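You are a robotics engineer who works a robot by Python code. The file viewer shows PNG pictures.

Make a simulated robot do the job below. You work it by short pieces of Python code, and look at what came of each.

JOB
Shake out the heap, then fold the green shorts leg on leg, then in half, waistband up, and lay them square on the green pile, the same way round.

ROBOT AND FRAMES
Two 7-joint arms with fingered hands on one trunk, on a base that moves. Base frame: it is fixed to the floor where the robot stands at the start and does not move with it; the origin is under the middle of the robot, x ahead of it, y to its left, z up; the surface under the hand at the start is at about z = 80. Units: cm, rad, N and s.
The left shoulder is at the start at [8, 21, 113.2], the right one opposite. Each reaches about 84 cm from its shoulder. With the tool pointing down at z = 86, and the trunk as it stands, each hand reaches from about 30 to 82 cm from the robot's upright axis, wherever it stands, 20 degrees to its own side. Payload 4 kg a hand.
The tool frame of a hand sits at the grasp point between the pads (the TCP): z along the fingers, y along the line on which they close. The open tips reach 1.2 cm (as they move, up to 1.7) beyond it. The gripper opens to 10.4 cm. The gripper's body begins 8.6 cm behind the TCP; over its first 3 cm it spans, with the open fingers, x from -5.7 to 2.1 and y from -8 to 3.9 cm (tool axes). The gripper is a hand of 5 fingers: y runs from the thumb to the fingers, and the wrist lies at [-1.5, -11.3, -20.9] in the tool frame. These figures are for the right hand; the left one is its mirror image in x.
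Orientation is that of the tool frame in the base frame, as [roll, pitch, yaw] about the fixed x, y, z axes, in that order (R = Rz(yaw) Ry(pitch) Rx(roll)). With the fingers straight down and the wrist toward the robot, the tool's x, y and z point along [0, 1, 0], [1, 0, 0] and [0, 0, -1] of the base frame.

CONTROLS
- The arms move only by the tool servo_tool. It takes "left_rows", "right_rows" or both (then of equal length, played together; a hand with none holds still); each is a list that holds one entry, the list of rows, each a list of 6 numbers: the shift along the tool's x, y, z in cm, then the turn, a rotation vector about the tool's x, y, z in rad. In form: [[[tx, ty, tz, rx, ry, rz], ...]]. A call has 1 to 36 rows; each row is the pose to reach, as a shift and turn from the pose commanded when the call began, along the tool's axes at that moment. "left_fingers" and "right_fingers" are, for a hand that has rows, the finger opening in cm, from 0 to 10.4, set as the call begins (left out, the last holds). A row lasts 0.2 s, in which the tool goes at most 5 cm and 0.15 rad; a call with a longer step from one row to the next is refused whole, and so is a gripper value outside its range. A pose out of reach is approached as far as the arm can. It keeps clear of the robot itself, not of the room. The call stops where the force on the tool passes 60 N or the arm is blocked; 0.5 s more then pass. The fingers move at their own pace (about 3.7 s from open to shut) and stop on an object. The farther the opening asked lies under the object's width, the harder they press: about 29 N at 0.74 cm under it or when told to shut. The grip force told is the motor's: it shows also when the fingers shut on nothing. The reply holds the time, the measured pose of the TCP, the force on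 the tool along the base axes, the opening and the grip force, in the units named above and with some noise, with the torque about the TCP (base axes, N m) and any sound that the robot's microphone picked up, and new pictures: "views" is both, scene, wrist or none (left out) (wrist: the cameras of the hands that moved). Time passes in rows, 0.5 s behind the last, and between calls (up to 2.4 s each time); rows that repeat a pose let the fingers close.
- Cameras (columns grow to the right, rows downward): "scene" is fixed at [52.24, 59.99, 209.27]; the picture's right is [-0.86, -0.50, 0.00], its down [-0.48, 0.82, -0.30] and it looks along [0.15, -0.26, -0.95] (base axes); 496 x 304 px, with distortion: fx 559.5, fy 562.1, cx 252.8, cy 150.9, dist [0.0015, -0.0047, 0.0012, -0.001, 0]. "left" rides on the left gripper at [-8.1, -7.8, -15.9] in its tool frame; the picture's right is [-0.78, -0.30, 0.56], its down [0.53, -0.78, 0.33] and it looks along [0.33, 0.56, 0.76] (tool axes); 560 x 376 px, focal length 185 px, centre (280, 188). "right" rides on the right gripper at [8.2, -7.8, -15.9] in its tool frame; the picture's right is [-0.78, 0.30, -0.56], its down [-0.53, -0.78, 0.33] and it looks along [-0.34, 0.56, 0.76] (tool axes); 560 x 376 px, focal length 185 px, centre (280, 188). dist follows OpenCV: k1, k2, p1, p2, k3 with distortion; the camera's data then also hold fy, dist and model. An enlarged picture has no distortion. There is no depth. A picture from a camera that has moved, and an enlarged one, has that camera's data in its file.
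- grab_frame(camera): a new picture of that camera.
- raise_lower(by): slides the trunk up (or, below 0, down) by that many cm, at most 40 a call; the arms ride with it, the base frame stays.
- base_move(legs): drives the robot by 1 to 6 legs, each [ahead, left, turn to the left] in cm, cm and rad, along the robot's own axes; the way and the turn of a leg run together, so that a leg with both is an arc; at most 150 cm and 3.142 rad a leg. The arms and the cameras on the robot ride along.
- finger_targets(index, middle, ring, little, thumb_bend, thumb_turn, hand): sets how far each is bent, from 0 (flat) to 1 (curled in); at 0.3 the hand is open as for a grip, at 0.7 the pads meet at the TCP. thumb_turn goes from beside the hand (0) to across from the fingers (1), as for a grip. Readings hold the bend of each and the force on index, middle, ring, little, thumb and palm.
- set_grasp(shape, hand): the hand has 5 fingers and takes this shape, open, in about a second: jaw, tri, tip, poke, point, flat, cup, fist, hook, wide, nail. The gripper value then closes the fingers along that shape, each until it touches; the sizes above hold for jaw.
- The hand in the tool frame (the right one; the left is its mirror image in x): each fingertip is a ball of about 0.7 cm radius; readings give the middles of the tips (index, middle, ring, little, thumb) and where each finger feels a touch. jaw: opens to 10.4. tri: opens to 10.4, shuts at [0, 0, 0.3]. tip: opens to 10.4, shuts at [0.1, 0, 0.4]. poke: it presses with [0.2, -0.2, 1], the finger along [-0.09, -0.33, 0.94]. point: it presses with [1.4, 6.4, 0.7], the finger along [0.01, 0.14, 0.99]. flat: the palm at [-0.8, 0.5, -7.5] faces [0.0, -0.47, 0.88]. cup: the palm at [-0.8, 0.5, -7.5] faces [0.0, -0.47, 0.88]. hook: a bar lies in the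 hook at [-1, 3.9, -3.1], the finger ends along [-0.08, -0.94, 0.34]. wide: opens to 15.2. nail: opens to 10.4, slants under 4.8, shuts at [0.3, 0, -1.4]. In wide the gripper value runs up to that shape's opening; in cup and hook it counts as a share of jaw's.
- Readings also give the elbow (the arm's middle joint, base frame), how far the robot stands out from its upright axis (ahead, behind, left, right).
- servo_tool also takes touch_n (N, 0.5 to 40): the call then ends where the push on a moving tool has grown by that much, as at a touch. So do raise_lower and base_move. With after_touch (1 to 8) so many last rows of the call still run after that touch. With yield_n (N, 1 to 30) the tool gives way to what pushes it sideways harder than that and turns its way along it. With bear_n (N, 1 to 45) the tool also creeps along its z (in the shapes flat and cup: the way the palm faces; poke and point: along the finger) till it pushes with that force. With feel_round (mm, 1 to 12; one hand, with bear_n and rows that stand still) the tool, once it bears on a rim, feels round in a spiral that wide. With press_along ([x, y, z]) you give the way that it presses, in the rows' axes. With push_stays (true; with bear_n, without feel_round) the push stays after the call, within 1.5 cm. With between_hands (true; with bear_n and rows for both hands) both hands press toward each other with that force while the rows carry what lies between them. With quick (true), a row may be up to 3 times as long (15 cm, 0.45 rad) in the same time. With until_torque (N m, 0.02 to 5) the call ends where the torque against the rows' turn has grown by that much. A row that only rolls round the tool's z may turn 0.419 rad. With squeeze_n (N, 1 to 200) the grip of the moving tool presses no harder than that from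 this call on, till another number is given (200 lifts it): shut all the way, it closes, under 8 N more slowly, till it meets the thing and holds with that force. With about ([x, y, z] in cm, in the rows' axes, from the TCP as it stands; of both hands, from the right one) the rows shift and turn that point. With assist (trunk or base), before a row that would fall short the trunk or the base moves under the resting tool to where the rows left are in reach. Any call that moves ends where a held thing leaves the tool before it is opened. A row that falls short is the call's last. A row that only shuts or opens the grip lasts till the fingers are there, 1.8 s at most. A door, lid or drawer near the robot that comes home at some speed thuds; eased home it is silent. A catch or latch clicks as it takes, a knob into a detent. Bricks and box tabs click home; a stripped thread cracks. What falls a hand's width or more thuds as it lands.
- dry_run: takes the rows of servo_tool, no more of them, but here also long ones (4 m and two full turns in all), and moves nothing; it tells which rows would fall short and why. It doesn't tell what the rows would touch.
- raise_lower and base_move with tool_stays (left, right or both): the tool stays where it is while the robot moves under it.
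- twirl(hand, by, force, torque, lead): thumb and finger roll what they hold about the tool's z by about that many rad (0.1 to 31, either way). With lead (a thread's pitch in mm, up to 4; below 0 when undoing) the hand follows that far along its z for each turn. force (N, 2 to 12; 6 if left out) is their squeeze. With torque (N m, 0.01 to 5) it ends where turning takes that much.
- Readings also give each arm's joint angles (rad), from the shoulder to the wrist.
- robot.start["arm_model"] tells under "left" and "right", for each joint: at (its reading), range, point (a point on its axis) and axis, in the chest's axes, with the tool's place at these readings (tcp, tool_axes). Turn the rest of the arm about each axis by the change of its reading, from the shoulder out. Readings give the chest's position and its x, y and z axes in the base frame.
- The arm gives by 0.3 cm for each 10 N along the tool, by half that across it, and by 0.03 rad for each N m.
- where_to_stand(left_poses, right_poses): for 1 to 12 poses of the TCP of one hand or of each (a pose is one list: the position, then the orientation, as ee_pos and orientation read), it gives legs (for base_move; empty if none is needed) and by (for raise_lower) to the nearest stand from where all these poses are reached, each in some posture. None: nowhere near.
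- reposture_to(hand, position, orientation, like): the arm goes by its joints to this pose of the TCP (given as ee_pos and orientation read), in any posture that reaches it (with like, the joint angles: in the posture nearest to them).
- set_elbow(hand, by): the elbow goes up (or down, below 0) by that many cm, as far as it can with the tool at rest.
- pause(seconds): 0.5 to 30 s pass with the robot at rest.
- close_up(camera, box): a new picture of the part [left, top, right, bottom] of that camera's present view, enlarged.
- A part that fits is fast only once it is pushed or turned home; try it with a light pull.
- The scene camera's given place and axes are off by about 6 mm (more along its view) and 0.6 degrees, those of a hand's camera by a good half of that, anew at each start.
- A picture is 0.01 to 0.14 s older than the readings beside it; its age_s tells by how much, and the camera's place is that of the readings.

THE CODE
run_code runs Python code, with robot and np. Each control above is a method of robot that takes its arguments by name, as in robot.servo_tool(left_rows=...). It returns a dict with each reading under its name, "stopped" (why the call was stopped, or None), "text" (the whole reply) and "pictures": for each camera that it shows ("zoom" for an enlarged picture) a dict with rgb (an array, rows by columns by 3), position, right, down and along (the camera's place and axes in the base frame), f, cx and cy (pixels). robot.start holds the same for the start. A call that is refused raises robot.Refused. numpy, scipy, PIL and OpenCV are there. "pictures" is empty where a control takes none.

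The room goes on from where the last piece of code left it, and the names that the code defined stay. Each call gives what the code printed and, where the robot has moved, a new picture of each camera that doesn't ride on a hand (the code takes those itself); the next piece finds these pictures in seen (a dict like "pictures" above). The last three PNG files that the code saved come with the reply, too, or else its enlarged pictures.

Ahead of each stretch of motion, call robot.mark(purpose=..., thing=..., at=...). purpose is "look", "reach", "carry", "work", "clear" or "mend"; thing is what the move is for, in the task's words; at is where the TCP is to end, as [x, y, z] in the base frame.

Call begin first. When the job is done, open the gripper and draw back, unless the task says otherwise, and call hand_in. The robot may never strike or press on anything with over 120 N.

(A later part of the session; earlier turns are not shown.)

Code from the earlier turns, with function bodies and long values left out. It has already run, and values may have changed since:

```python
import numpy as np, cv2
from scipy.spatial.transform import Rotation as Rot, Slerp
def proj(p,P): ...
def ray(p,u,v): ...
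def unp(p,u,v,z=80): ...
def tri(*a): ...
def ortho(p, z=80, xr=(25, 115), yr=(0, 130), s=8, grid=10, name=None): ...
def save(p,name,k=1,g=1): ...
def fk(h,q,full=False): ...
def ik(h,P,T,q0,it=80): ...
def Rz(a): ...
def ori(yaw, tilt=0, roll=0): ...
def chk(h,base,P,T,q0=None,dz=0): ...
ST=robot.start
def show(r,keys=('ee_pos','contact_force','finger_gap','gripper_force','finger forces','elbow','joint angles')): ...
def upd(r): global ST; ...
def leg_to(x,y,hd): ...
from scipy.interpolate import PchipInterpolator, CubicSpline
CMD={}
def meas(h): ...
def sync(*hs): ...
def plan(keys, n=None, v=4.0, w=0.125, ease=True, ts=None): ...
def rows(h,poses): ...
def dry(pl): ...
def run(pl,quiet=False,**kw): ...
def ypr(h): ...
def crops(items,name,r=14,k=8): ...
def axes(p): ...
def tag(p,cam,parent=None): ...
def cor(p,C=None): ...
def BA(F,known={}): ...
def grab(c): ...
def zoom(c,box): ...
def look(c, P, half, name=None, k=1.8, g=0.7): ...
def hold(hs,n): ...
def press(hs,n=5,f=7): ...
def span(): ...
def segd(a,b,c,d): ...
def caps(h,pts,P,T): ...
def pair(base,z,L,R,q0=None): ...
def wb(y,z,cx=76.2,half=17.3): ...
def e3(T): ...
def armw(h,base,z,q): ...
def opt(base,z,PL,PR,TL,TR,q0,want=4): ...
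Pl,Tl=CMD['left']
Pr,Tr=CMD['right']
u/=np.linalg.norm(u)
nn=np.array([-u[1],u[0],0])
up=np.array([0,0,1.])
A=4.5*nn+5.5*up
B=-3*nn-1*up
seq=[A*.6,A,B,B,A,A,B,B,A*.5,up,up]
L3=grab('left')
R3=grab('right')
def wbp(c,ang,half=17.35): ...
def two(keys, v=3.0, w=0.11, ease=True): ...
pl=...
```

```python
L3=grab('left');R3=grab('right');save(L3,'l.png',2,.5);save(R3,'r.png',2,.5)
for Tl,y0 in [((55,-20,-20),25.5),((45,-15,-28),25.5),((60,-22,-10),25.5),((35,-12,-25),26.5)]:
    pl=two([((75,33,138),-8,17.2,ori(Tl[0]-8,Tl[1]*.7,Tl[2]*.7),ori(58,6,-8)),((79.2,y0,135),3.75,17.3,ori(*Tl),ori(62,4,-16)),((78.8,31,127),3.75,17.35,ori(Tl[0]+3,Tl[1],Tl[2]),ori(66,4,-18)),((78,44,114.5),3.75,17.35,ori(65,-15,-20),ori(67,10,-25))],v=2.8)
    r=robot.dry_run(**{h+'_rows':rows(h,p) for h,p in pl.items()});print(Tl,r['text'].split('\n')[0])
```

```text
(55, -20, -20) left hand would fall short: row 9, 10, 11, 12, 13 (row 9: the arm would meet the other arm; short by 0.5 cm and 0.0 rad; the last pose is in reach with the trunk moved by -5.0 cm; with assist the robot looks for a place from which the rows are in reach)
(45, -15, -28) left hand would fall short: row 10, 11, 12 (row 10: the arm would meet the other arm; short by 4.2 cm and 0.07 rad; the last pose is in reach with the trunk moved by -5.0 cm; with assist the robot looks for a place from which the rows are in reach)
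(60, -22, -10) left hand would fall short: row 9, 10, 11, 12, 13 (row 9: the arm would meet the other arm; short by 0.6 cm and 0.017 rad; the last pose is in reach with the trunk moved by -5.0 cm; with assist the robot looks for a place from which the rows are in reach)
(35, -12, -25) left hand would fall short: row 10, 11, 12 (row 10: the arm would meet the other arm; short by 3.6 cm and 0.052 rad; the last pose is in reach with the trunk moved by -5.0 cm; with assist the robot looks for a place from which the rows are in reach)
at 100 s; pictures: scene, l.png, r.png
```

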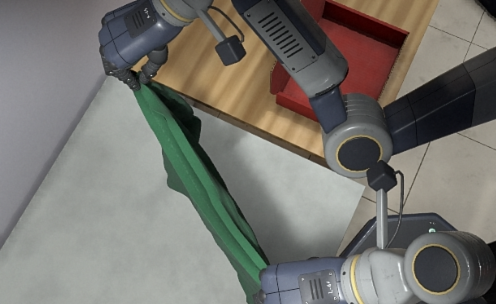

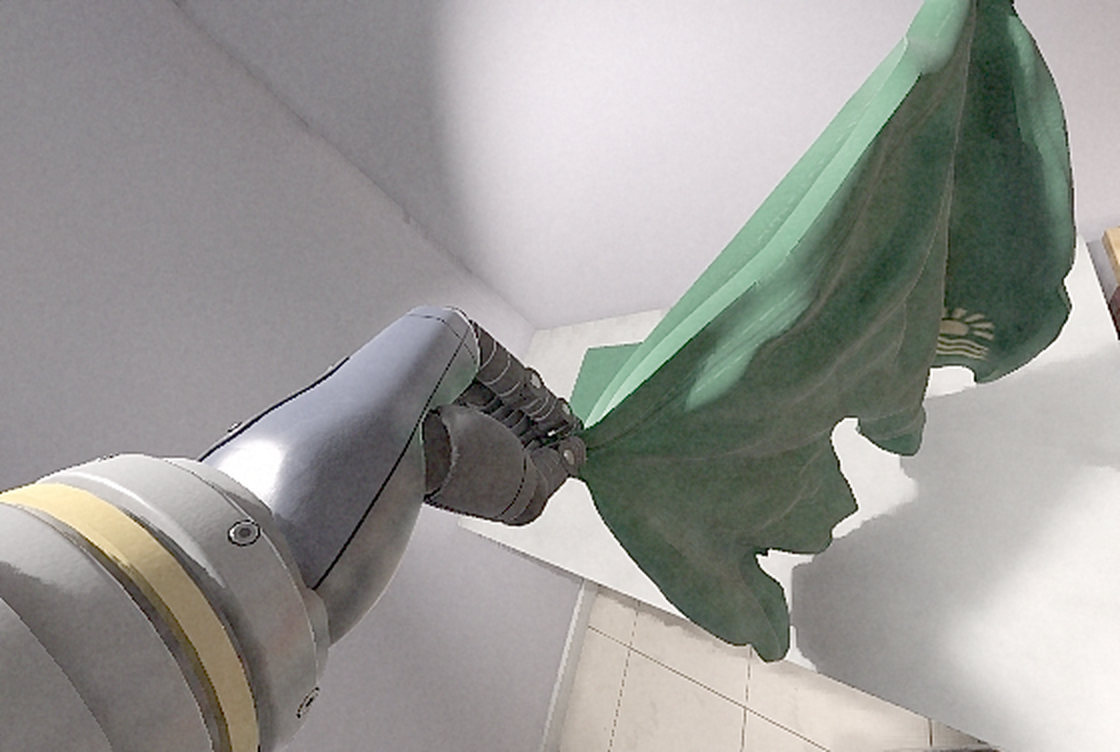

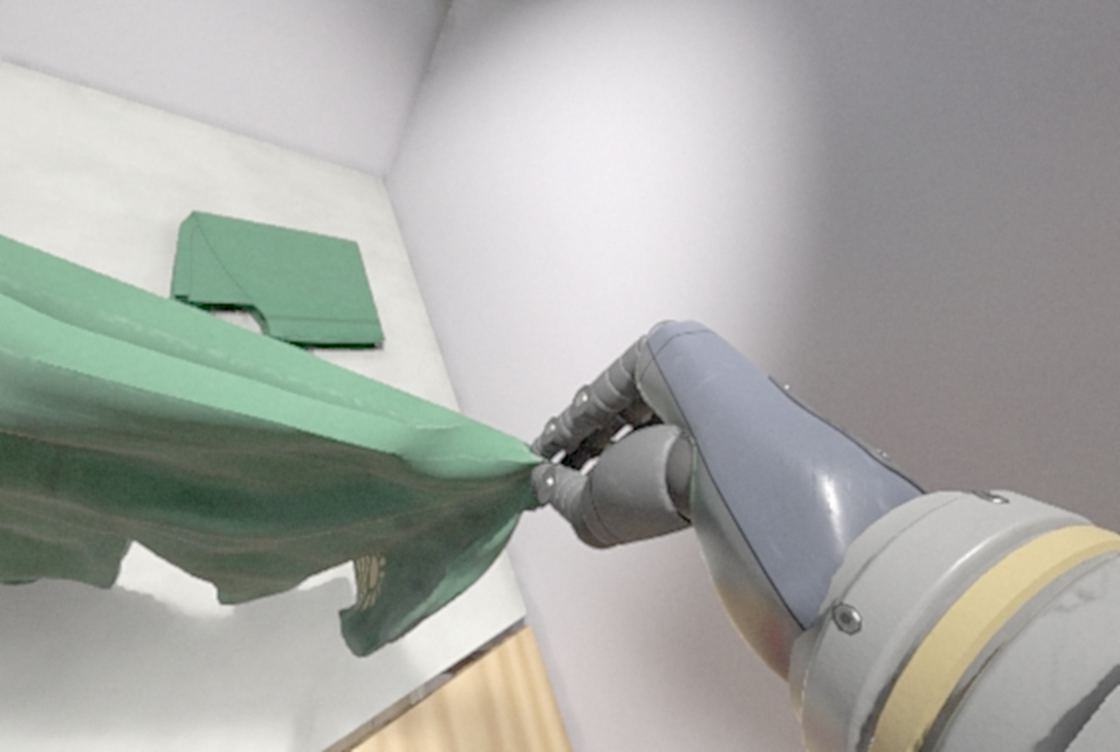

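```python
print('outer hem',tri((L3,975/2,382/2),(R3,360/2,657/2)),'\ninner hem',tri((L3,915/2,456/2),(R3,221/2,604/2)),'\ncrotch',tri((L3,845/2,418/2),(R3,132/2,541/2)),'\ninner L',tri((L3,856/2,508/2),(R3,112/2,587/2)),'\nsun',tri((L3,958/2,330/2),(R3,372/2,575/2)))
for Tl,Tr,y0 in [((45,-15,-28),(62,4,-16),28),((45,-15,-28),(75,10,-5),27),((45,-20,-38),(70,10,-16),27),((30,-18,-30),(75,15,-10),27),((45,-15,-28),(70,10,-16),29)]:
    pl=two([((75,35,138),-8,17.2,ori(Tl[0]-5,Tl[1]*.7,Tl[2]*.7),ori(58,6,-8)),((79.2,y0,134),3.75,17.3,ori(*Tl),ori(*Tr)),((78.8,y0+5,126),3.75,17.35,ori(Tl[0]+3,Tl[1],Tl[2]),ori(*Tr)),((78,46,113.5),3.75,17.35,ori(62,-15,-22),ori(67,12,-27))],v=2.8)
    r=robot.dry_run(**{h+'_rows':rows(h,p) for h,p in pl.items()});print(Tl,Tr,y0,r['text'].split('\nleft fing')[0])
```

```text
outer hem (array([84.91, 33.66, 86.8 ]), [2.89, 2.89]) 
inner hem (array([71.69, 42.17, 91.  ]), [0.01, 0.01]) 
crotch (array([ 66.95,  46.54, 111.96]), [0.33, 0.33]) 
inner L (array([63.74, 47.25, 90.83]), [0.31, 0.31]) 
sun (array([84.45, 39.06, 99.89]), [0.31, 0.31])
(45, -15, -28) (62, 4, -16) 28 left hand would fall short: row 9, 10, 11, 12 (row 9: the arm would meet the other arm; short by 1.1 cm and 0.017 rad; another posture of the arm reaches the last pose; with assist the robot looks for a place from which the rows are in reach)
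(45, -15, -28) (75, 10, -5) 27 every row is in reach
(45, -20, -38) (70, 10, -16) 27 left hand would fall short: row 10, 11, 12 (row 10: the arm would meet the other arm; short by 3.7 cm and 0.07 rad; another posture of the arm reaches the last pose; with assist the robot looks for a place from which the rows are in reach)
(30, -18, -30) (75, 15, -10) 27 every row is in reach
(45, -15, -28) (70, 10, -16) 29 left hand would fall short: row 10, 11, 12 (row 10: the arm would meet the other arm; short by 3.8 cm and 0.052 rad; another posture of the arm reaches the last pose; with assist the robot looks for a place from which the rows are in reach)
at 101 s; pictures: scene
```

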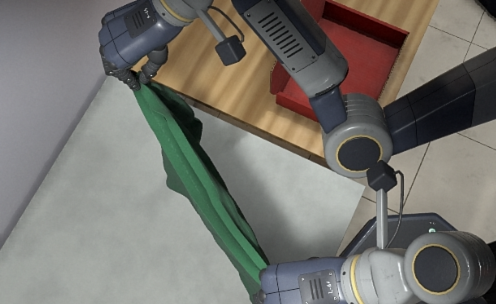

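```python
Tl,Tr,y0=(45,-15,-28),(75,10,-5),27
def mk(cx): return two([((75,35,138),-8,17.2,ori(Tl[0]-5,Tl[1]*.7,Tl[2]*.7),ori(58,6,-8)),((cx,y0,134),3.75,17.3,ori(*Tl),ori(*Tr)),((cx-.4,y0+5,126),3.75,17.35,ori(Tl[0]+3,Tl[1],Tl[2]),ori(*Tr)),((cx-1.2,46,113.5),3.75,17.35,ori(62,-15,-22),ori(67,12,-27))],v=2.8)
for cx in (78.2,79.2):
    pl=mk(cx);d=dry(pl)
    if 'every row is in reach' in d['text']:break
robot.mark(purpose='work',thing='lay the green shorts out flat',at=[cx+16,47,113.5])
r=run(pl);print(span())
save(grab('left'),'l.png',2,.55);save(grab('right'),'r.png',2,.55)
```

```text
22 rows: every row is in reach
left fingertips at the last pose, as now bent (base frame): [[60.7, 45.2, 113.1], [58.7, 45.1, 112.9], [57.4, 46.0, 112.4], [55.7, 47.1, 113.0], [59.8, 44.4, 113.8]]
right fingertips at the last pose, as now bent (base frame): [[94.1, 47.4, 113.1], [95.4, 46.5, 113.8], [96.5, 45.9, 114.9], [97.2, 45.4, 116.6], [94.0, 46.0, 113.2]]
left joints allow a turn about the tool's z of: [6.283, -1.571]
right joints allow a turn about the tool's z of: [0.524, -0.524]
stopped: None | clock 105.6 | base [14.53, 24.87, 0.576] | chest [14.98, 25.46, 146.4]
  left ee_pos [59.61, 44.93, 113.46]; contact_force [4.5, 0.6, -1.4]; finger_gap 0.0; gripper_force 29.0; finger forces [0.0, 0.1, 0.0, 0.0, 0.1, 0.0]; elbow [30.6, 67.4, 138.8]; joint angles [0.131, 1.304, -1.723, 1.543, 0.778, -1.312, 2.241]
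  right ee_pos [94.26, 47.11, 113.66]; contact_force [-4.4, -3.0, -0.2]; finger_gap 0.0; gripper_force 29.7; finger forces [0.0, 0.0, 0.0, 0.0, 0.1, 0.0]; elbow [51.3, 28.4, 129.5]; joint angles [-0.101, 1.026, 0.684, 0.63, -0.024, -0.688, -1.257]
34.719085529431794
at 107 s; pictures: scene, l.png, r.png
```

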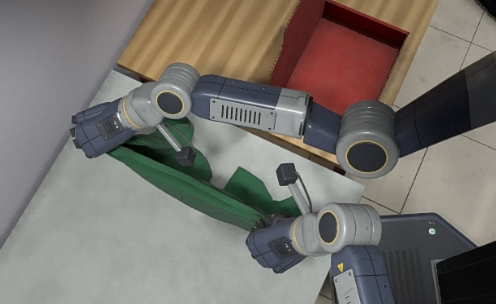

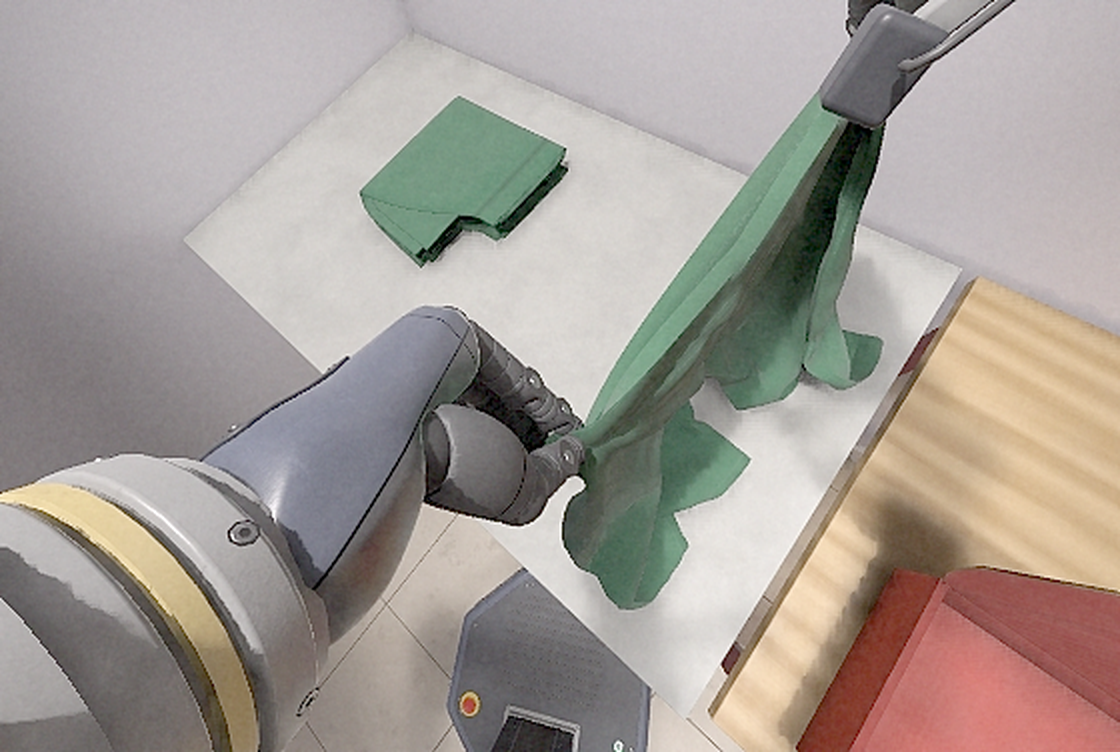

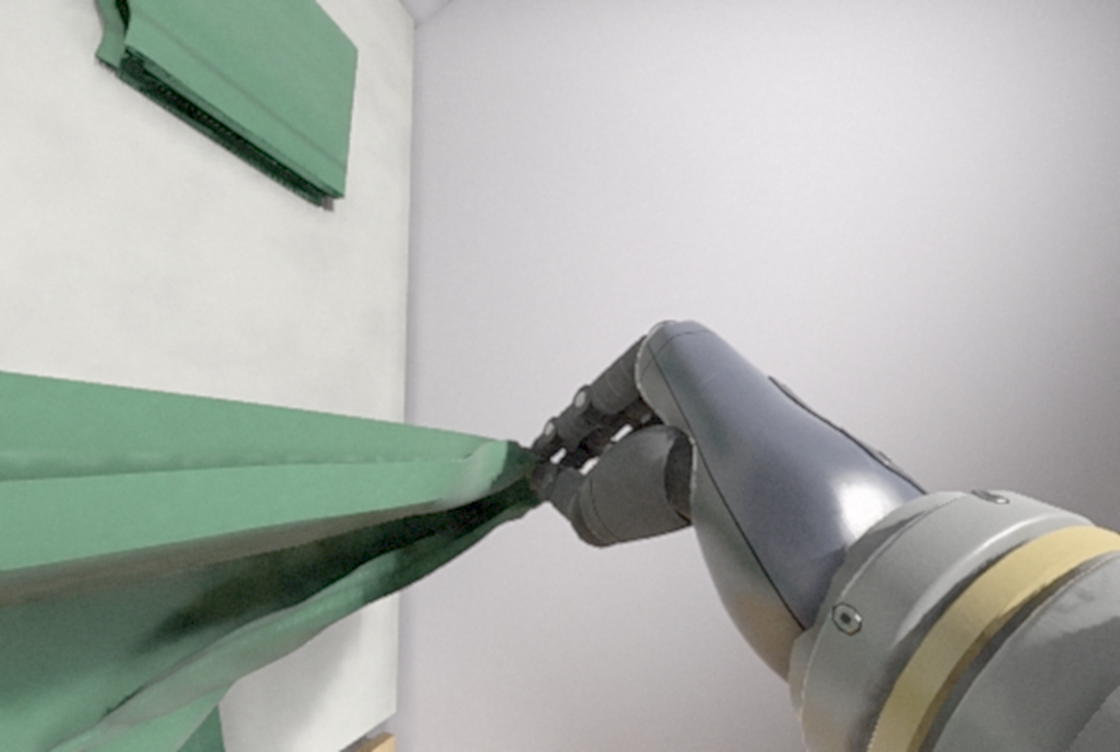

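```python
def sim(seq):
    q=None
    for base,z,L,R in seq:
        el,er,cl,q,A,B=pair(base,z,L,R,q);print(np.round(base,0),z,np.round(L[0]),'err',round(el,1),round(er,1),'clear',round(cl,1),q[0],q[1],B[3])
L=CMD['left'];R=CMD['right'];b0=np.array([15,25.4,33])
seq=[(b0,z,L,R) for z in (146.4,136,126)]
a,b=wbp((76.5,53,106.5),3.75);L2_=(a,ori(64,-12,-20));R2_=(b,ori(66,14,-27))
seq+=[(b0,126,L2_,R2_)]
b1=np.array([23,45,33])
seq+=[(b0+(b1-b0)*f,126,L2_,R2_) for f in (.33,.66,1)]
for y,z in ((61,98),(69,90),(76,83)):
    a,b=wbp((76.5-(y-53)*.0655,y,z),3.75);seq+=[(b1,126,(a,ori(66,-8,-15)),(b,ori(68,14,-25)))]
sim(seq)
print('direct')
seq=[(b0,126,L,R)]+[(b0+(b1-b0)*f,126,L,R) for f in (.33,.66,1)]
sim(seq)
```

```text
[15. 25. 33.] 146.4 [ 60.  45. 114.] err 0.0 0.0 clear 3.4 [ 0.14  1.3  -1.72  1.54  0.79 -1.3   2.23] [-0.09  1.03  0.68  0.6  -0.03 -0.68 -1.25] [ 51.89  28.36 129.76]
[15. 25. 33.] 136 [ 60.  45. 114.] err 0.0 0.0 clear 4.8 [ 0.15  1.49 -1.54  1.61  0.99 -1.47  2.16] [-0.13  1.14  0.65  0.77 -0.13 -0.92 -1.14] [ 52.57  30.06 122.16]
[15. 25. 33.] 126 [ 60.  45. 114.] err 0.0 0.0 clear 5.5 [ 0.13  1.67 -1.36  1.57  1.18 -1.63  2.08] [-0.12  1.32  0.61  0.78 -0.21 -1.1  -1.06] [ 54.33  31.08 116.98]
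[15. 25. 33.] 126 [ 59.  52. 106.] err 0.0 0.0 clear 6.2 [ 0.29  1.55 -1.49  1.63  1.04 -1.51  2.02] [-0.17  1.27  0.6   0.57 -0.26 -0.8  -0.93] [ 52.98  31.81 115.59]
[18. 32. 33.] 126 [ 59.  52. 106.] err 0.0 0.0 clear 5.2 [ 0.17  1.55 -1.5   1.73  1.03 -1.62  2.22] [-0.23  1.09  0.65  0.99 -0.15 -1.03 -1.07] [ 52.81  37.79 110.77]
[20. 38. 33.] 126 [ 59.  52. 106.] err 0.0 0.0 clear 0.9 [-0.    1.55 -1.5   1.78  1.04 -1.73  2.41] [-0.23  0.96  0.69  1.29 -0.06 -1.21 -1.17] [ 53.81  42.91 107.67]
[23. 45. 33.] 126 [ 59.  52. 106.] err 0.0 0.0 clear -3.7 [-0.22  1.55 -1.5   1.77  1.06 -1.83  2.59] [-0.21  0.86  0.75  1.52  0.04 -1.38 -1.26] [ 55.65  47.83 105.44]
[23 45 33] 126 [59. 60. 98.] err 0.0 0.0 clear 2.3 [-0.02  1.43 -1.72  1.82  0.9  -1.71  2.53] [-0.32  0.77  0.76  1.31  0.07 -1.09 -1.22] [ 52.44  47.94 103.58]
[23 45 33] 126 [58. 68. 90.] err 0.0 0.0 clear 2.7 [ 0.25  1.32 -1.96  1.81  0.68 -1.45  2.46] [-0.38  0.78  0.76  0.97  0.01 -0.73 -1.16] [ 51.52  48.78 103.77]
[23 45 33] 126 [58. 75. 83.] err 0.0 0.0 clear 6.0 [ 0.43  1.25 -2.14  1.68  0.53 -1.19  2.4 ] [-0.31  0.92  0.75  0.43 -0.12 -0.33 -1.09] [ 54.59  50.22 106.8 ]
direct
[15. 25. 33.] 126 [ 60.  45. 114.] err 0.0 0.0 clear 5.5 [ 0.13  1.67 -1.36  1.57  1.18 -1.63  2.08] [-0.12  1.32  0.61  0.78 -0.22 -1.1  -1.06] [ 54.32  31.1  117.  ]
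[18. 32. 33.] 126 [ 60.  45. 114.] err 0.0 0.0 clear -0.3 [-0.02  1.69 -1.37  1.64  1.18 -1.72  2.27] [-0.13  1.2   0.65  1.11 -0.15 -1.31 -1.17] [ 55.68  37.07 113.64]
[20. 38. 33.] 126 [ 60.  45. 114.] err 0.0 0.0 clear -5.4 [-0.2   1.7  -1.38  1.65  1.2  -1.8   2.44] [-0.11  1.12  0.7   1.35 -0.08 -1.49 -1.27] [ 57.94  42.39 111.53]
[23. 45. 33.] 126 [ 60.  45. 114.] err 0.0 0.0 clear -7.2 [-0.41  1.72 -1.4   1.6   1.21 -1.86  2.59] [-0.04  1.07  0.75  1.54 -0.02 -1.67 -1.37] [ 61.09  47.42 110.25]
at 107 s; pictures: none, as the robot has not moved
```

```python
robot.mark(purpose='work',thing='lay the green shorts out flat',at=[92.4,76,89])
r=upd(robot.raise_lower(by=-24));show(r)
x0,y0,h0=ST['robot x, y, heading']
r=upd(robot.base_move(legs=[leg_to(x0-1.9,y0+28.5,np.degrees(h0))]));show(r);sync()
L4=grab('left');R4=grab('right');S4=grab('scene');save(L4,'l.png',2,.6);save(R4,'r.png',2,.6);ortho(S4,z=80.5,xr=(40,116),yr=(15,90),s=11,name='o1.png')
```

```text
stopped: None | clock 111.2 | base [14.53, 24.87, 0.576] | chest [14.89, 25.31, 122.47]
  left ee_pos [59.59, 44.89, 89.59]; contact_force [4.4, 0.6, -0.8]; finger_gap 0.0; gripper_force 28.4; finger forces [0.0, 0.1, 0.1, 0.0, 0.0, 0.1]; elbow [30.5, 67.5, 114.8]; joint angles [0.133, 1.302, -1.719, 1.539, 0.778, -1.312, 2.236]
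  right ee_pos [94.24, 46.97, 89.82]; contact_force [-3.5, -1.0, 0.0]; finger_gap 0.0; gripper_force 28.8; finger forces [0.0, 0.1, 0.1, 0.1, 0.1, 0.1]; elbow [51.2, 28.7, 105.8]; joint angles [-0.108, 1.031, 0.716, 0.63, -0.038, -0.684, -1.274]
stopped: None | clock 113.3 | base [12.54, 53.75, 0.577] | chest [13.01, 53.56, 122.47]
  left ee_pos [57.66, 73.2, 89.57]; contact_force [4.2, 0.0, -1.9]; finger_gap 0.0; gripper_force 29.2; finger forces [0.0, 0.0, 0.0, 0.0, 0.1, 0.0]; elbow [28.6, 95.9, 114.8]; joint angles [0.131, 1.3, -1.719, 1.541, 0.777, -1.312, 2.238]
  right ee_pos [92.31, 75.33, 89.75]; contact_force [-4.3, -1.5, 0.6]; finger_gap 0.0; gripper_force 28.7; finger forces [0.1, 0.1, 0.0, 0.0, 0.0, 0.1]; elbow [49.2, 57.2, 105.8]; joint angles [-0.108, 1.031, 0.716, 0.628, -0.038, -0.684, -1.274]
at 114 s; pictures: scene, l.png, r.png, o1.png
```

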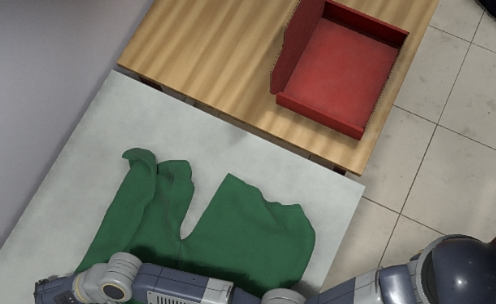

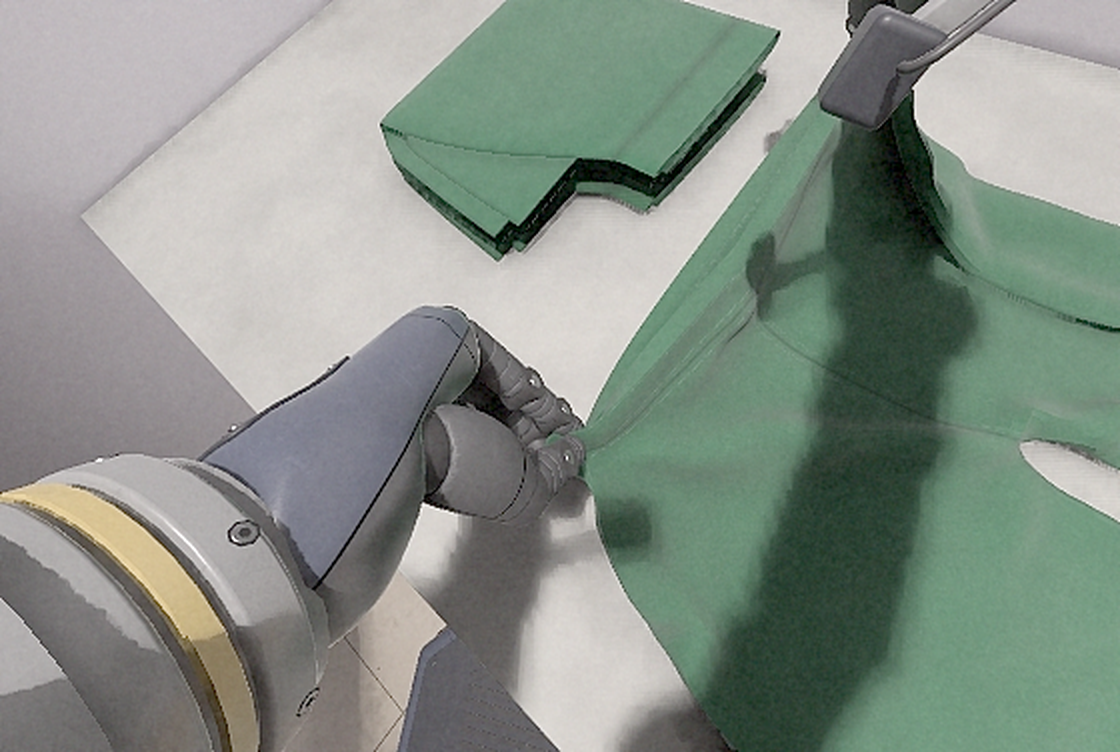

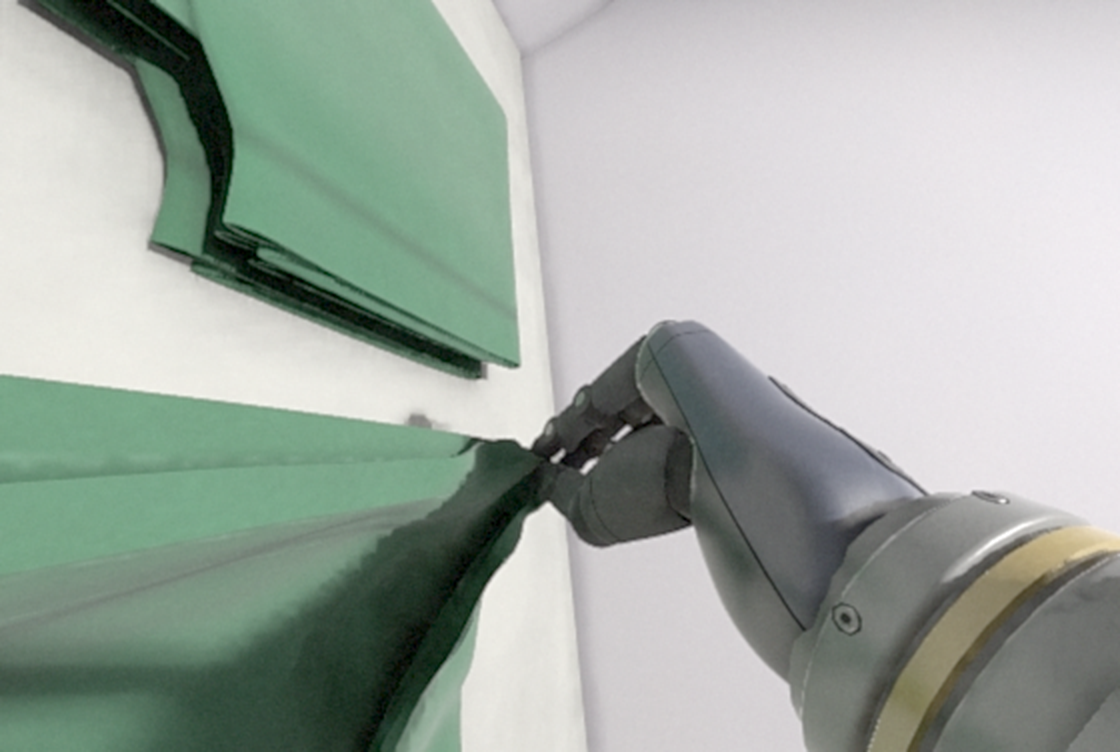

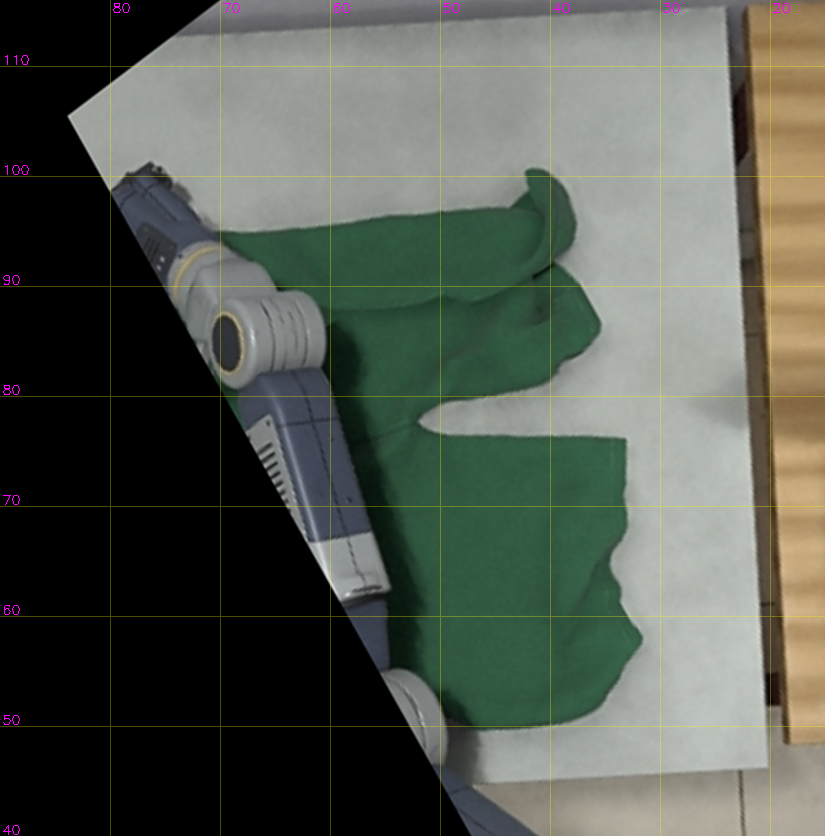

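```python
look('scene',(91,44,81),14,'z1.png',k=2.1,g=.6);look('scene',(62,42,81),17,'z2.png',k=2.1,g=.6)
zl=zoom('left',[330,40,560,330]);save(zl,'z3.png',2,.6)
```

```text
at 114 s; pictures: z1.png, z2.png, z3.png
```

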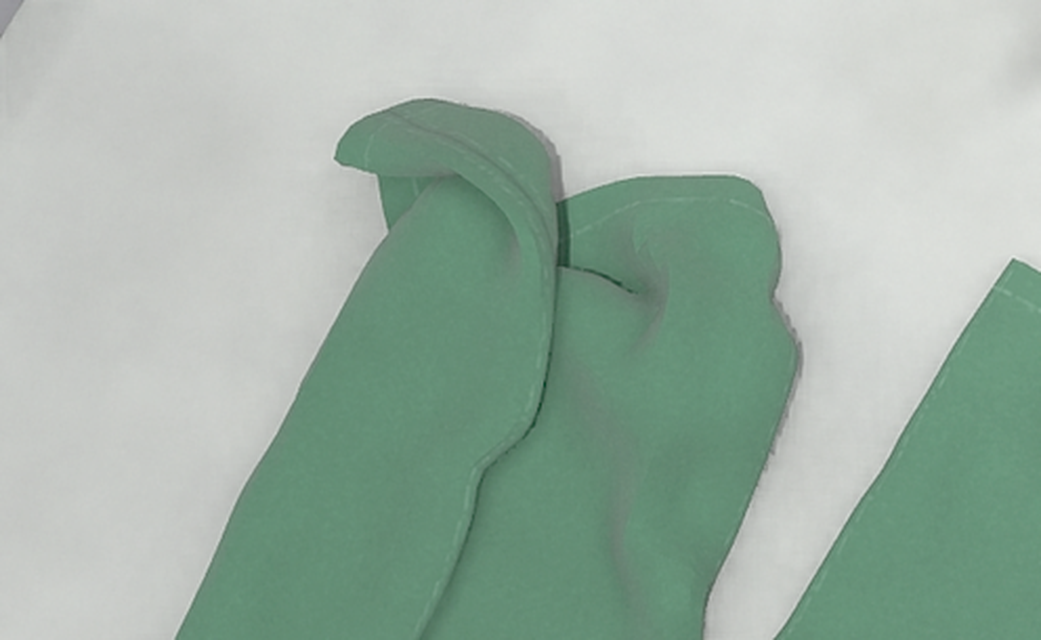

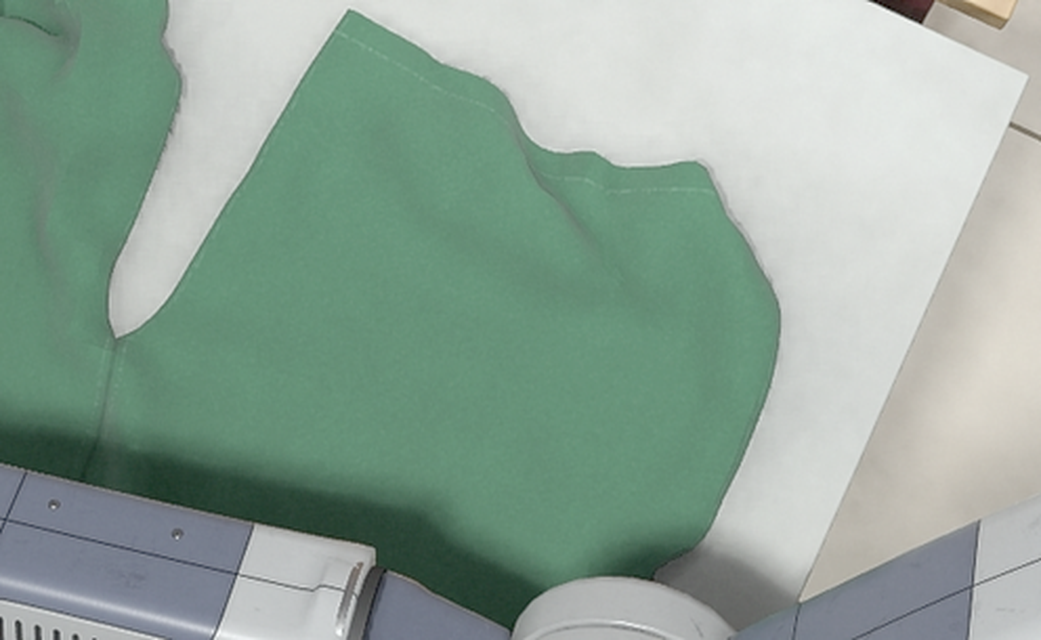

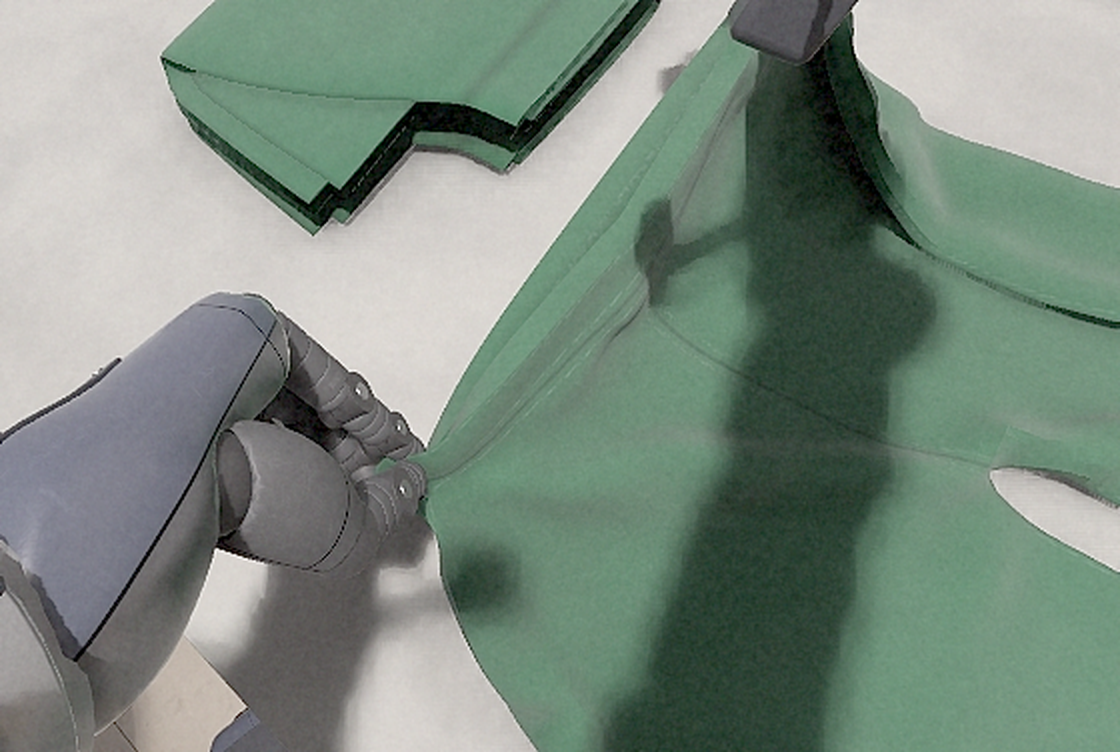

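```python
c=(CMD['left'][0]+CMD['right'][0])/2;print(c)
for Tr in [(67,12,-27),(64,16,-30),(60,18,-30)]:
    pl=two([((74.6,76.2,85.5),3.75,17.3,ori(66,-12,-14),ori(*Tr)),((74.4,77.2,82.3),3.75,17.3,ori(68,-10,-8),ori(*Tr))],v=1.6)
    r=robot.dry_run(**{h+'_rows':rows(h,p) for h,p in pl.items()});print(Tr,r['text'])
```

```text
[74.98 74.27 89.66]
(67, 12, -27) every row is in reach
left fingertips at the last pose, as now bent (base frame): [[58.2, 76.6, 81.7], [56.2, 76.5, 81.8], [54.8, 77.3, 81.7], [53.2, 78.3, 82.7], [57.4, 75.7, 82.3]]
right fingertips at the last pose, as now bent (base frame): [[91.5, 79.0, 81.6], [92.8, 78.2, 82.3], [93.8, 77.5, 83.4], [94.5, 77.0, 85.2], [91.4, 77.6, 81.8]]
(64, 16, -30) every row is in reach
left fingertips at the last pose, as now bent (base frame): [[58.2, 76.6, 81.7], [56.2, 76.5, 81.8], [54.8, 77.3, 81.7], [53.2, 78.3, 82.7], [57.4, 75.7, 82.3]]
right fingertips at the last pose, as now bent (base frame): [[91.6, 79.1, 81.6], [92.7, 78.1, 82.4], [93.7, 77.3, 83.5], [94.1, 76.8, 85.3], [91.3, 77.6, 81.7]]
(60, 18, -30) every row is in reach
left fingertips at the last pose, as now bent (base frame): [[58.2, 76.6, 81.7], [56.2, 76.5, 81.8], [54.8, 77.3, 81.7], [53.2, 78.3, 82.7], [57.4, 75.7, 82.3]]
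right fingertips at the last pose, as now bent (base frame): [[91.6, 79.1, 81.6], [92.7, 78.1, 82.4], [93.5, 77.2, 83.5], [94.0, 76.5, 85.3], [91.3, 77.7, 81.7]]
at 114 s; pictures: scene
```

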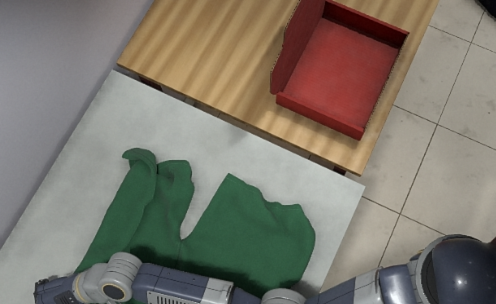

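```python
Tr=(67,12,-27)
pl=two([((74.6,76.2,85.5),3.75,17.3,ori(66,-12,-14),ori(*Tr)),((74.4,77.1,82.2),3.75,17.3,ori(68,-10,-8),ori(*Tr))],v=1.6)
robot.mark(purpose='work',thing='lay the green shorts out flat',at=[91.7,78.2,82.2])
r=run(pl)
L4=grab('left');R4=grab('right');save(L4,'l.png',2,.6);save(R4,'r.png',2,.6)
```

```text
left joints allow a turn about the tool's z of: [3.142, -1.396]
right joints allow a turn about the tool's z of: [0.175, 0.0]
stopped: None | clock 115.7 | base [12.53, 53.8, 0.577] | chest [12.95, 53.81, 122.5]
  left ee_pos [57.18, 76.2, 82.22]; contact_force [5.1, 0.5, 2.2]; finger_gap 0.0; gripper_force 28.9; finger forces [0.0, 0.0, 0.1, 0.0, 0.0, 0.0]; elbow [30.9, 92.3, 113.0]; joint angles [-0.019, 1.234, -1.796, 1.265, 0.806, -1.375, 2.155]
  right ee_pos [91.74, 78.52, 82.18]; contact_force [-4.7, -2.8, 1.2]; finger_gap 0.0; gripper_force 29.2; finger forces [0.0, 0.1, 0.0, 0.0, 0.0, 0.0]; elbow [51.7, 55.8, 107.4]; joint angles [-0.007, 1.096, 0.696, 0.171, -0.021, -0.339, -1.314]
at 116 s; pictures: scene, l.png, r.png
```

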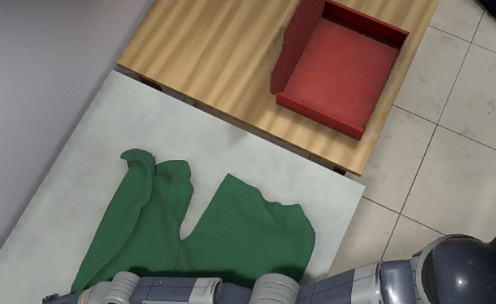

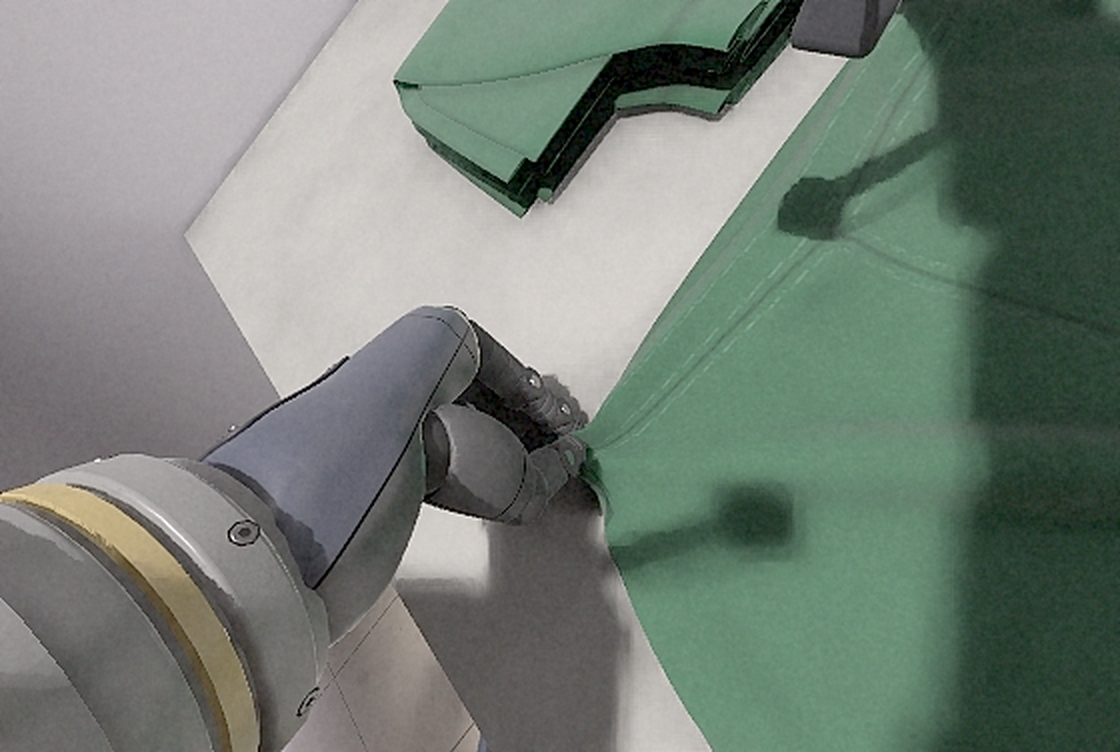

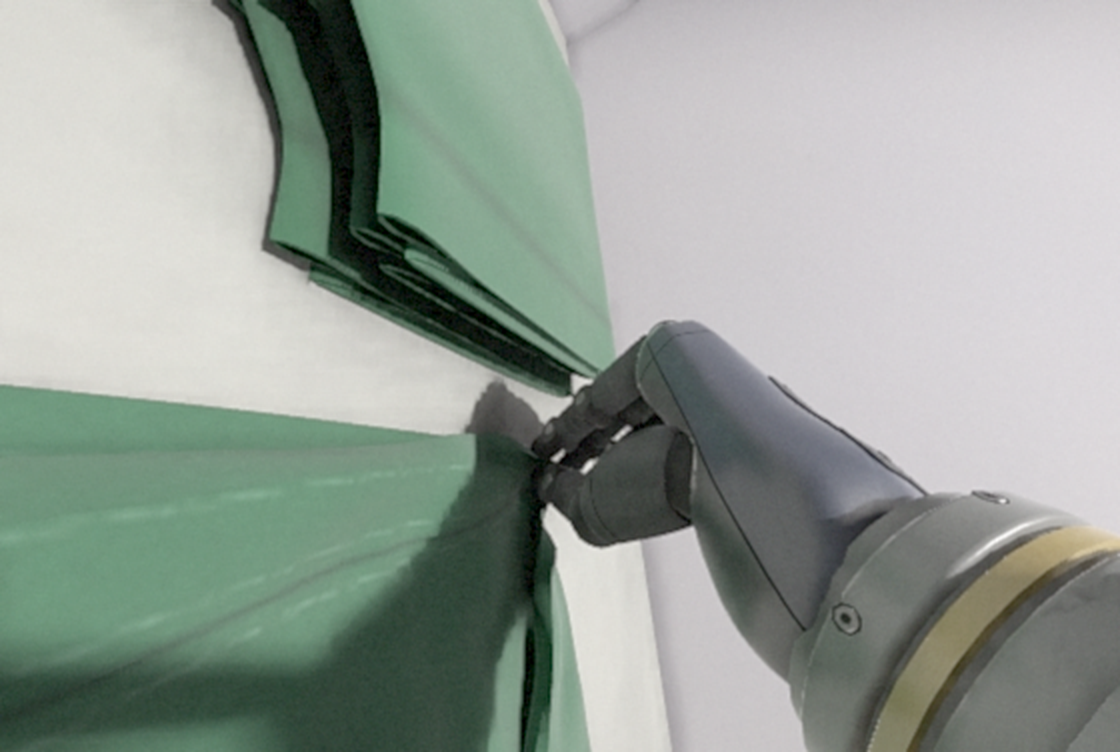

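```python
Pl,Tl=CMD['left'];Pr,Tr=CMD['right']
p2=plan({'left':[(Pl+[-.3,.8,6],ori(66,-5,-5)),((56,78,98),ori(50)),((55,79,103),ori(35))],'right':[(Pr+[-1.2,-.8,6],Tr),((75,56,97),ori(52,5,-10)),((56,38,93),ori(37))]},v=3.6)
pl={'left':[(Pl,Tl)]*6+p2['left'],'right':[(Pr,Tr)]*6+p2['right']}
d=dry(pl)
for P in [(54,36,81),(48,30,81)]:
    print(robot.dry_run(right_rows=rows('right',[((np.array([75,56,97.])),ori(52)),(np.array([56,38,93.]),ori(37)),(np.array(P,float),ori(37))]))['text'].split('\n')[0])
```

```text
23 rows: every row is in reach
left fingertips at the last pose, as now bent (base frame): [[56.0, 79.2, 102.4], [54.2, 80.1, 102.6], [53.5, 81.6, 102.8], [52.7, 83.0, 104.1], [54.8, 78.7, 102.9]]
right fingertips at the last pose, as now bent (base frame): [[55.8, 38.9, 92.5], [56.7, 37.5, 92.5], [57.7, 36.2, 92.9], [58.7, 35.1, 94.1], [55.1, 37.6, 92.7]]
every row is in reach
every row is in reach
at 116 s; pictures: scene
```

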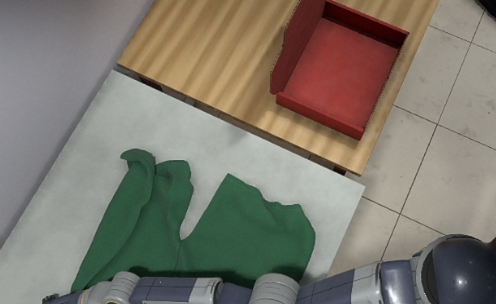

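```python
zs=look('scene',(58,38,81),13);ortho(zs,z=80.8,xr=(44,72),yr=(24,52),s=28,grid=2,name='o2.png')
robot.mark(purpose='reach',thing='tucked hem corner of the near leg',at=[56,38,93])
r=run(pl,left_fingers=4.2,right_fingers=4.2)
L5=grab('left');R5=grab('right');S5=grab('scene');save(L5,'l.png',2,.7);ortho(L5,z=80.5,xr=(40,116),yr=(15,95),s=11,name='o1.png')
```

```text
left joints allow a turn about the tool's z of: [2.967, -2.094]
right joints allow a turn about the tool's z of: [1.571, 0.0]
stopped: None | clock 122.5 | base [12.53, 53.8, 0.577] | chest [12.83, 53.73, 122.48]
  left ee_pos [55.08, 79.42, 102.88]; contact_force [0.4, 0.2, -0.8]; finger_gap 4.26; gripper_force 0.0; finger forces [0.1, 0.0, 0.0, 0.1, 0.1, 0.0]; elbow [27.2, 98.4, 125.7]; joint angles [0.223, 1.676, -1.611, 1.684, 1.025, -1.48, 1.538]
  right ee_pos [56.04, 38.35, 92.83]; contact_force [1.2, -1.6, 1.1]; finger_gap 4.12; gripper_force 0.1; finger forces [0.0, 0.0, 0.0, 0.0, 0.0, 0.0]; elbow [30.2, 42.3, 92.5]; joint angles [-0.08, 0.047, 1.215, 2.279, 0.602, -1.96, -0.88]
at 123 s; pictures: scene, o2.png, l.png, o1.png
```

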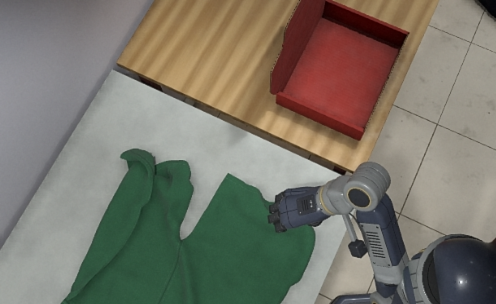

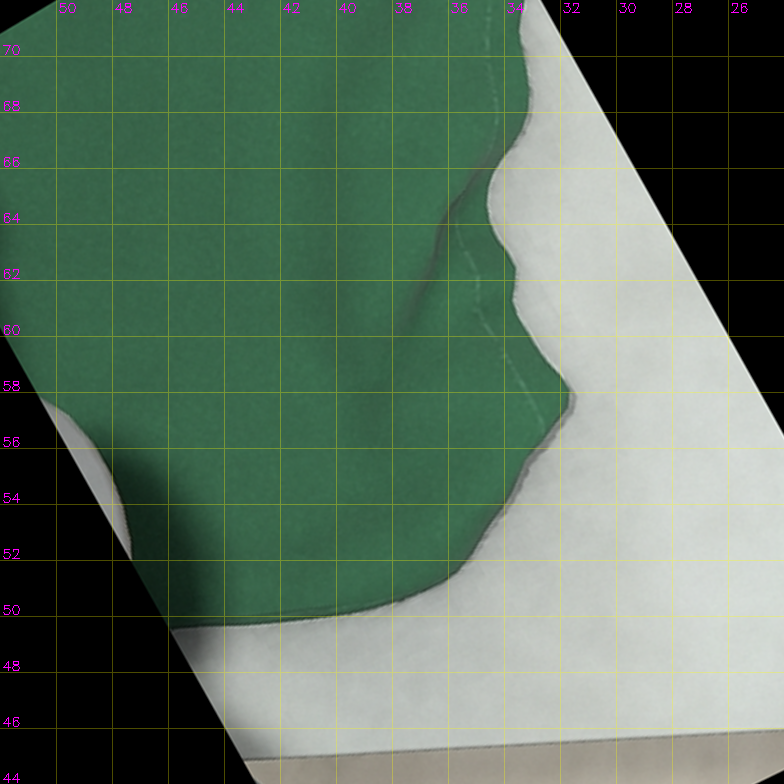

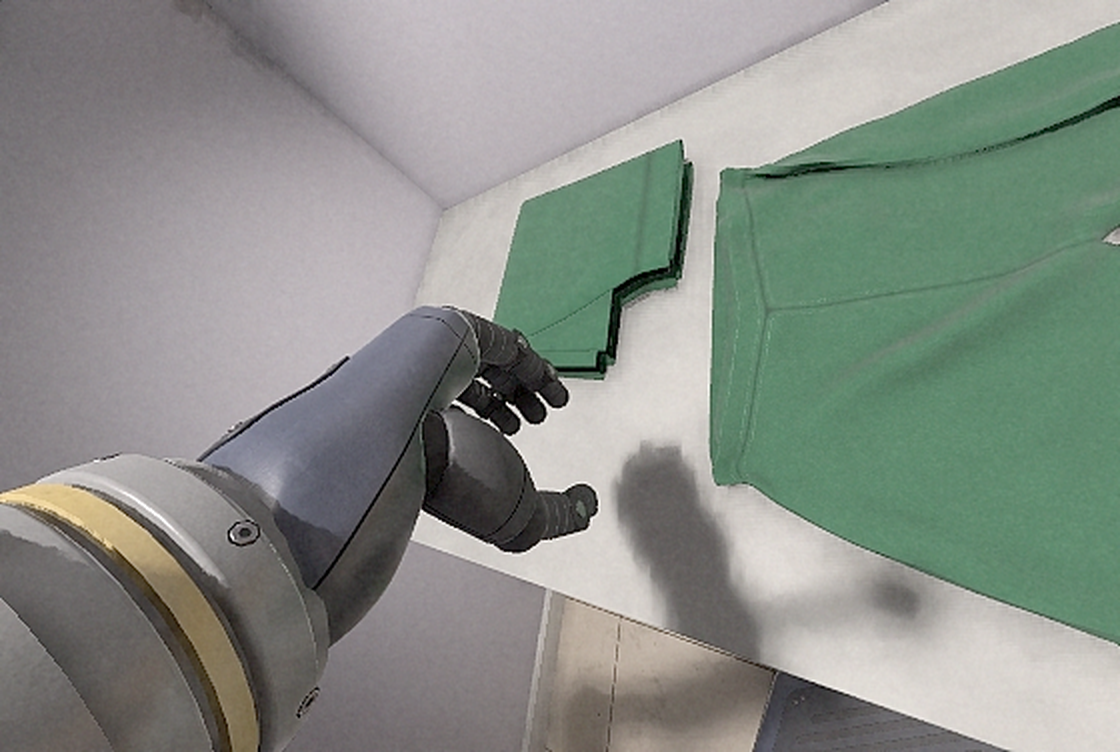

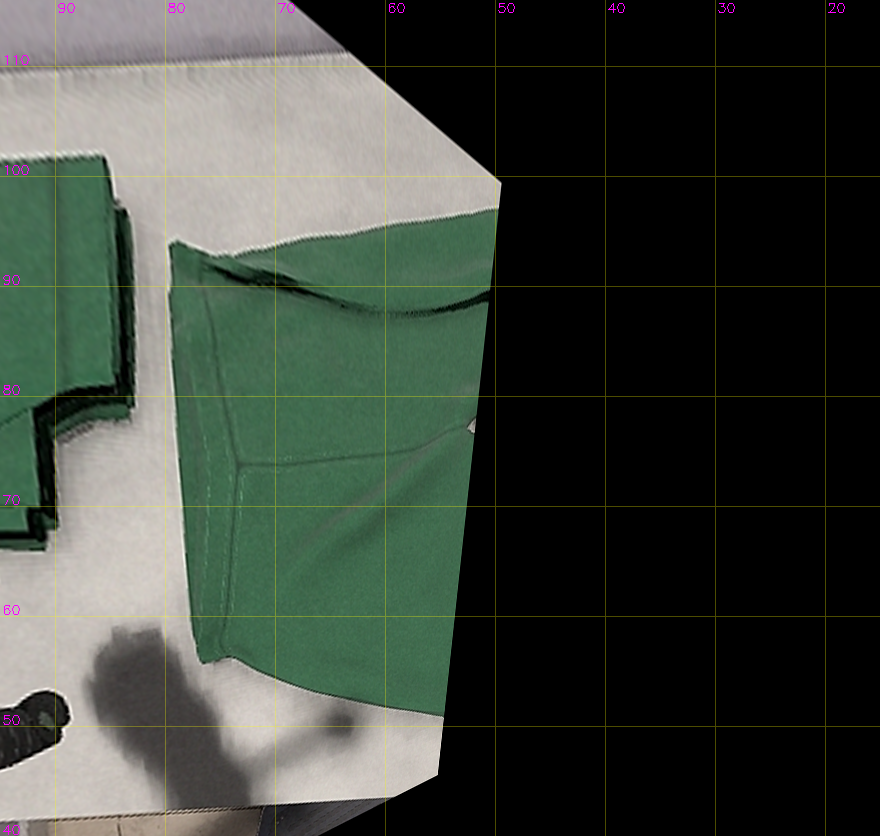

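```python
robot.mark(purpose='mend',thing='tucked hem corner of the near leg',at=[61.5,34.2,81.3])
pl=plan({'right':[((60.5,34.8,86.5),ori(42)),((61.5,34.3,82.2),ori(46))]},v=2.4)
d=dry(pl)
r=run(pl,right_fingers=5.2,quiet=True)
press(['right'])
zr=look('right',(60,34.5,81),8,'z2.png',g=.5)
```

```text
6 rows: every row is in reach
right fingertips at the last pose, as now bent (base frame): [[63.1, 37.1, 81.7], [64.3, 35.9, 81.7], [65.6, 34.8, 82.1], [66.7, 34.0, 83.3], [59.6, 32.6, 81.8]]
right joints allow a turn about the tool's z of: [4.712, -0.349]
right joints allow a turn about the tool's z of: [4.712, -0.349]
right [61.56, 34.69, 81.39] [0.7, 0.0, 6.1]
at 126 s; pictures: scene, z2.png
```

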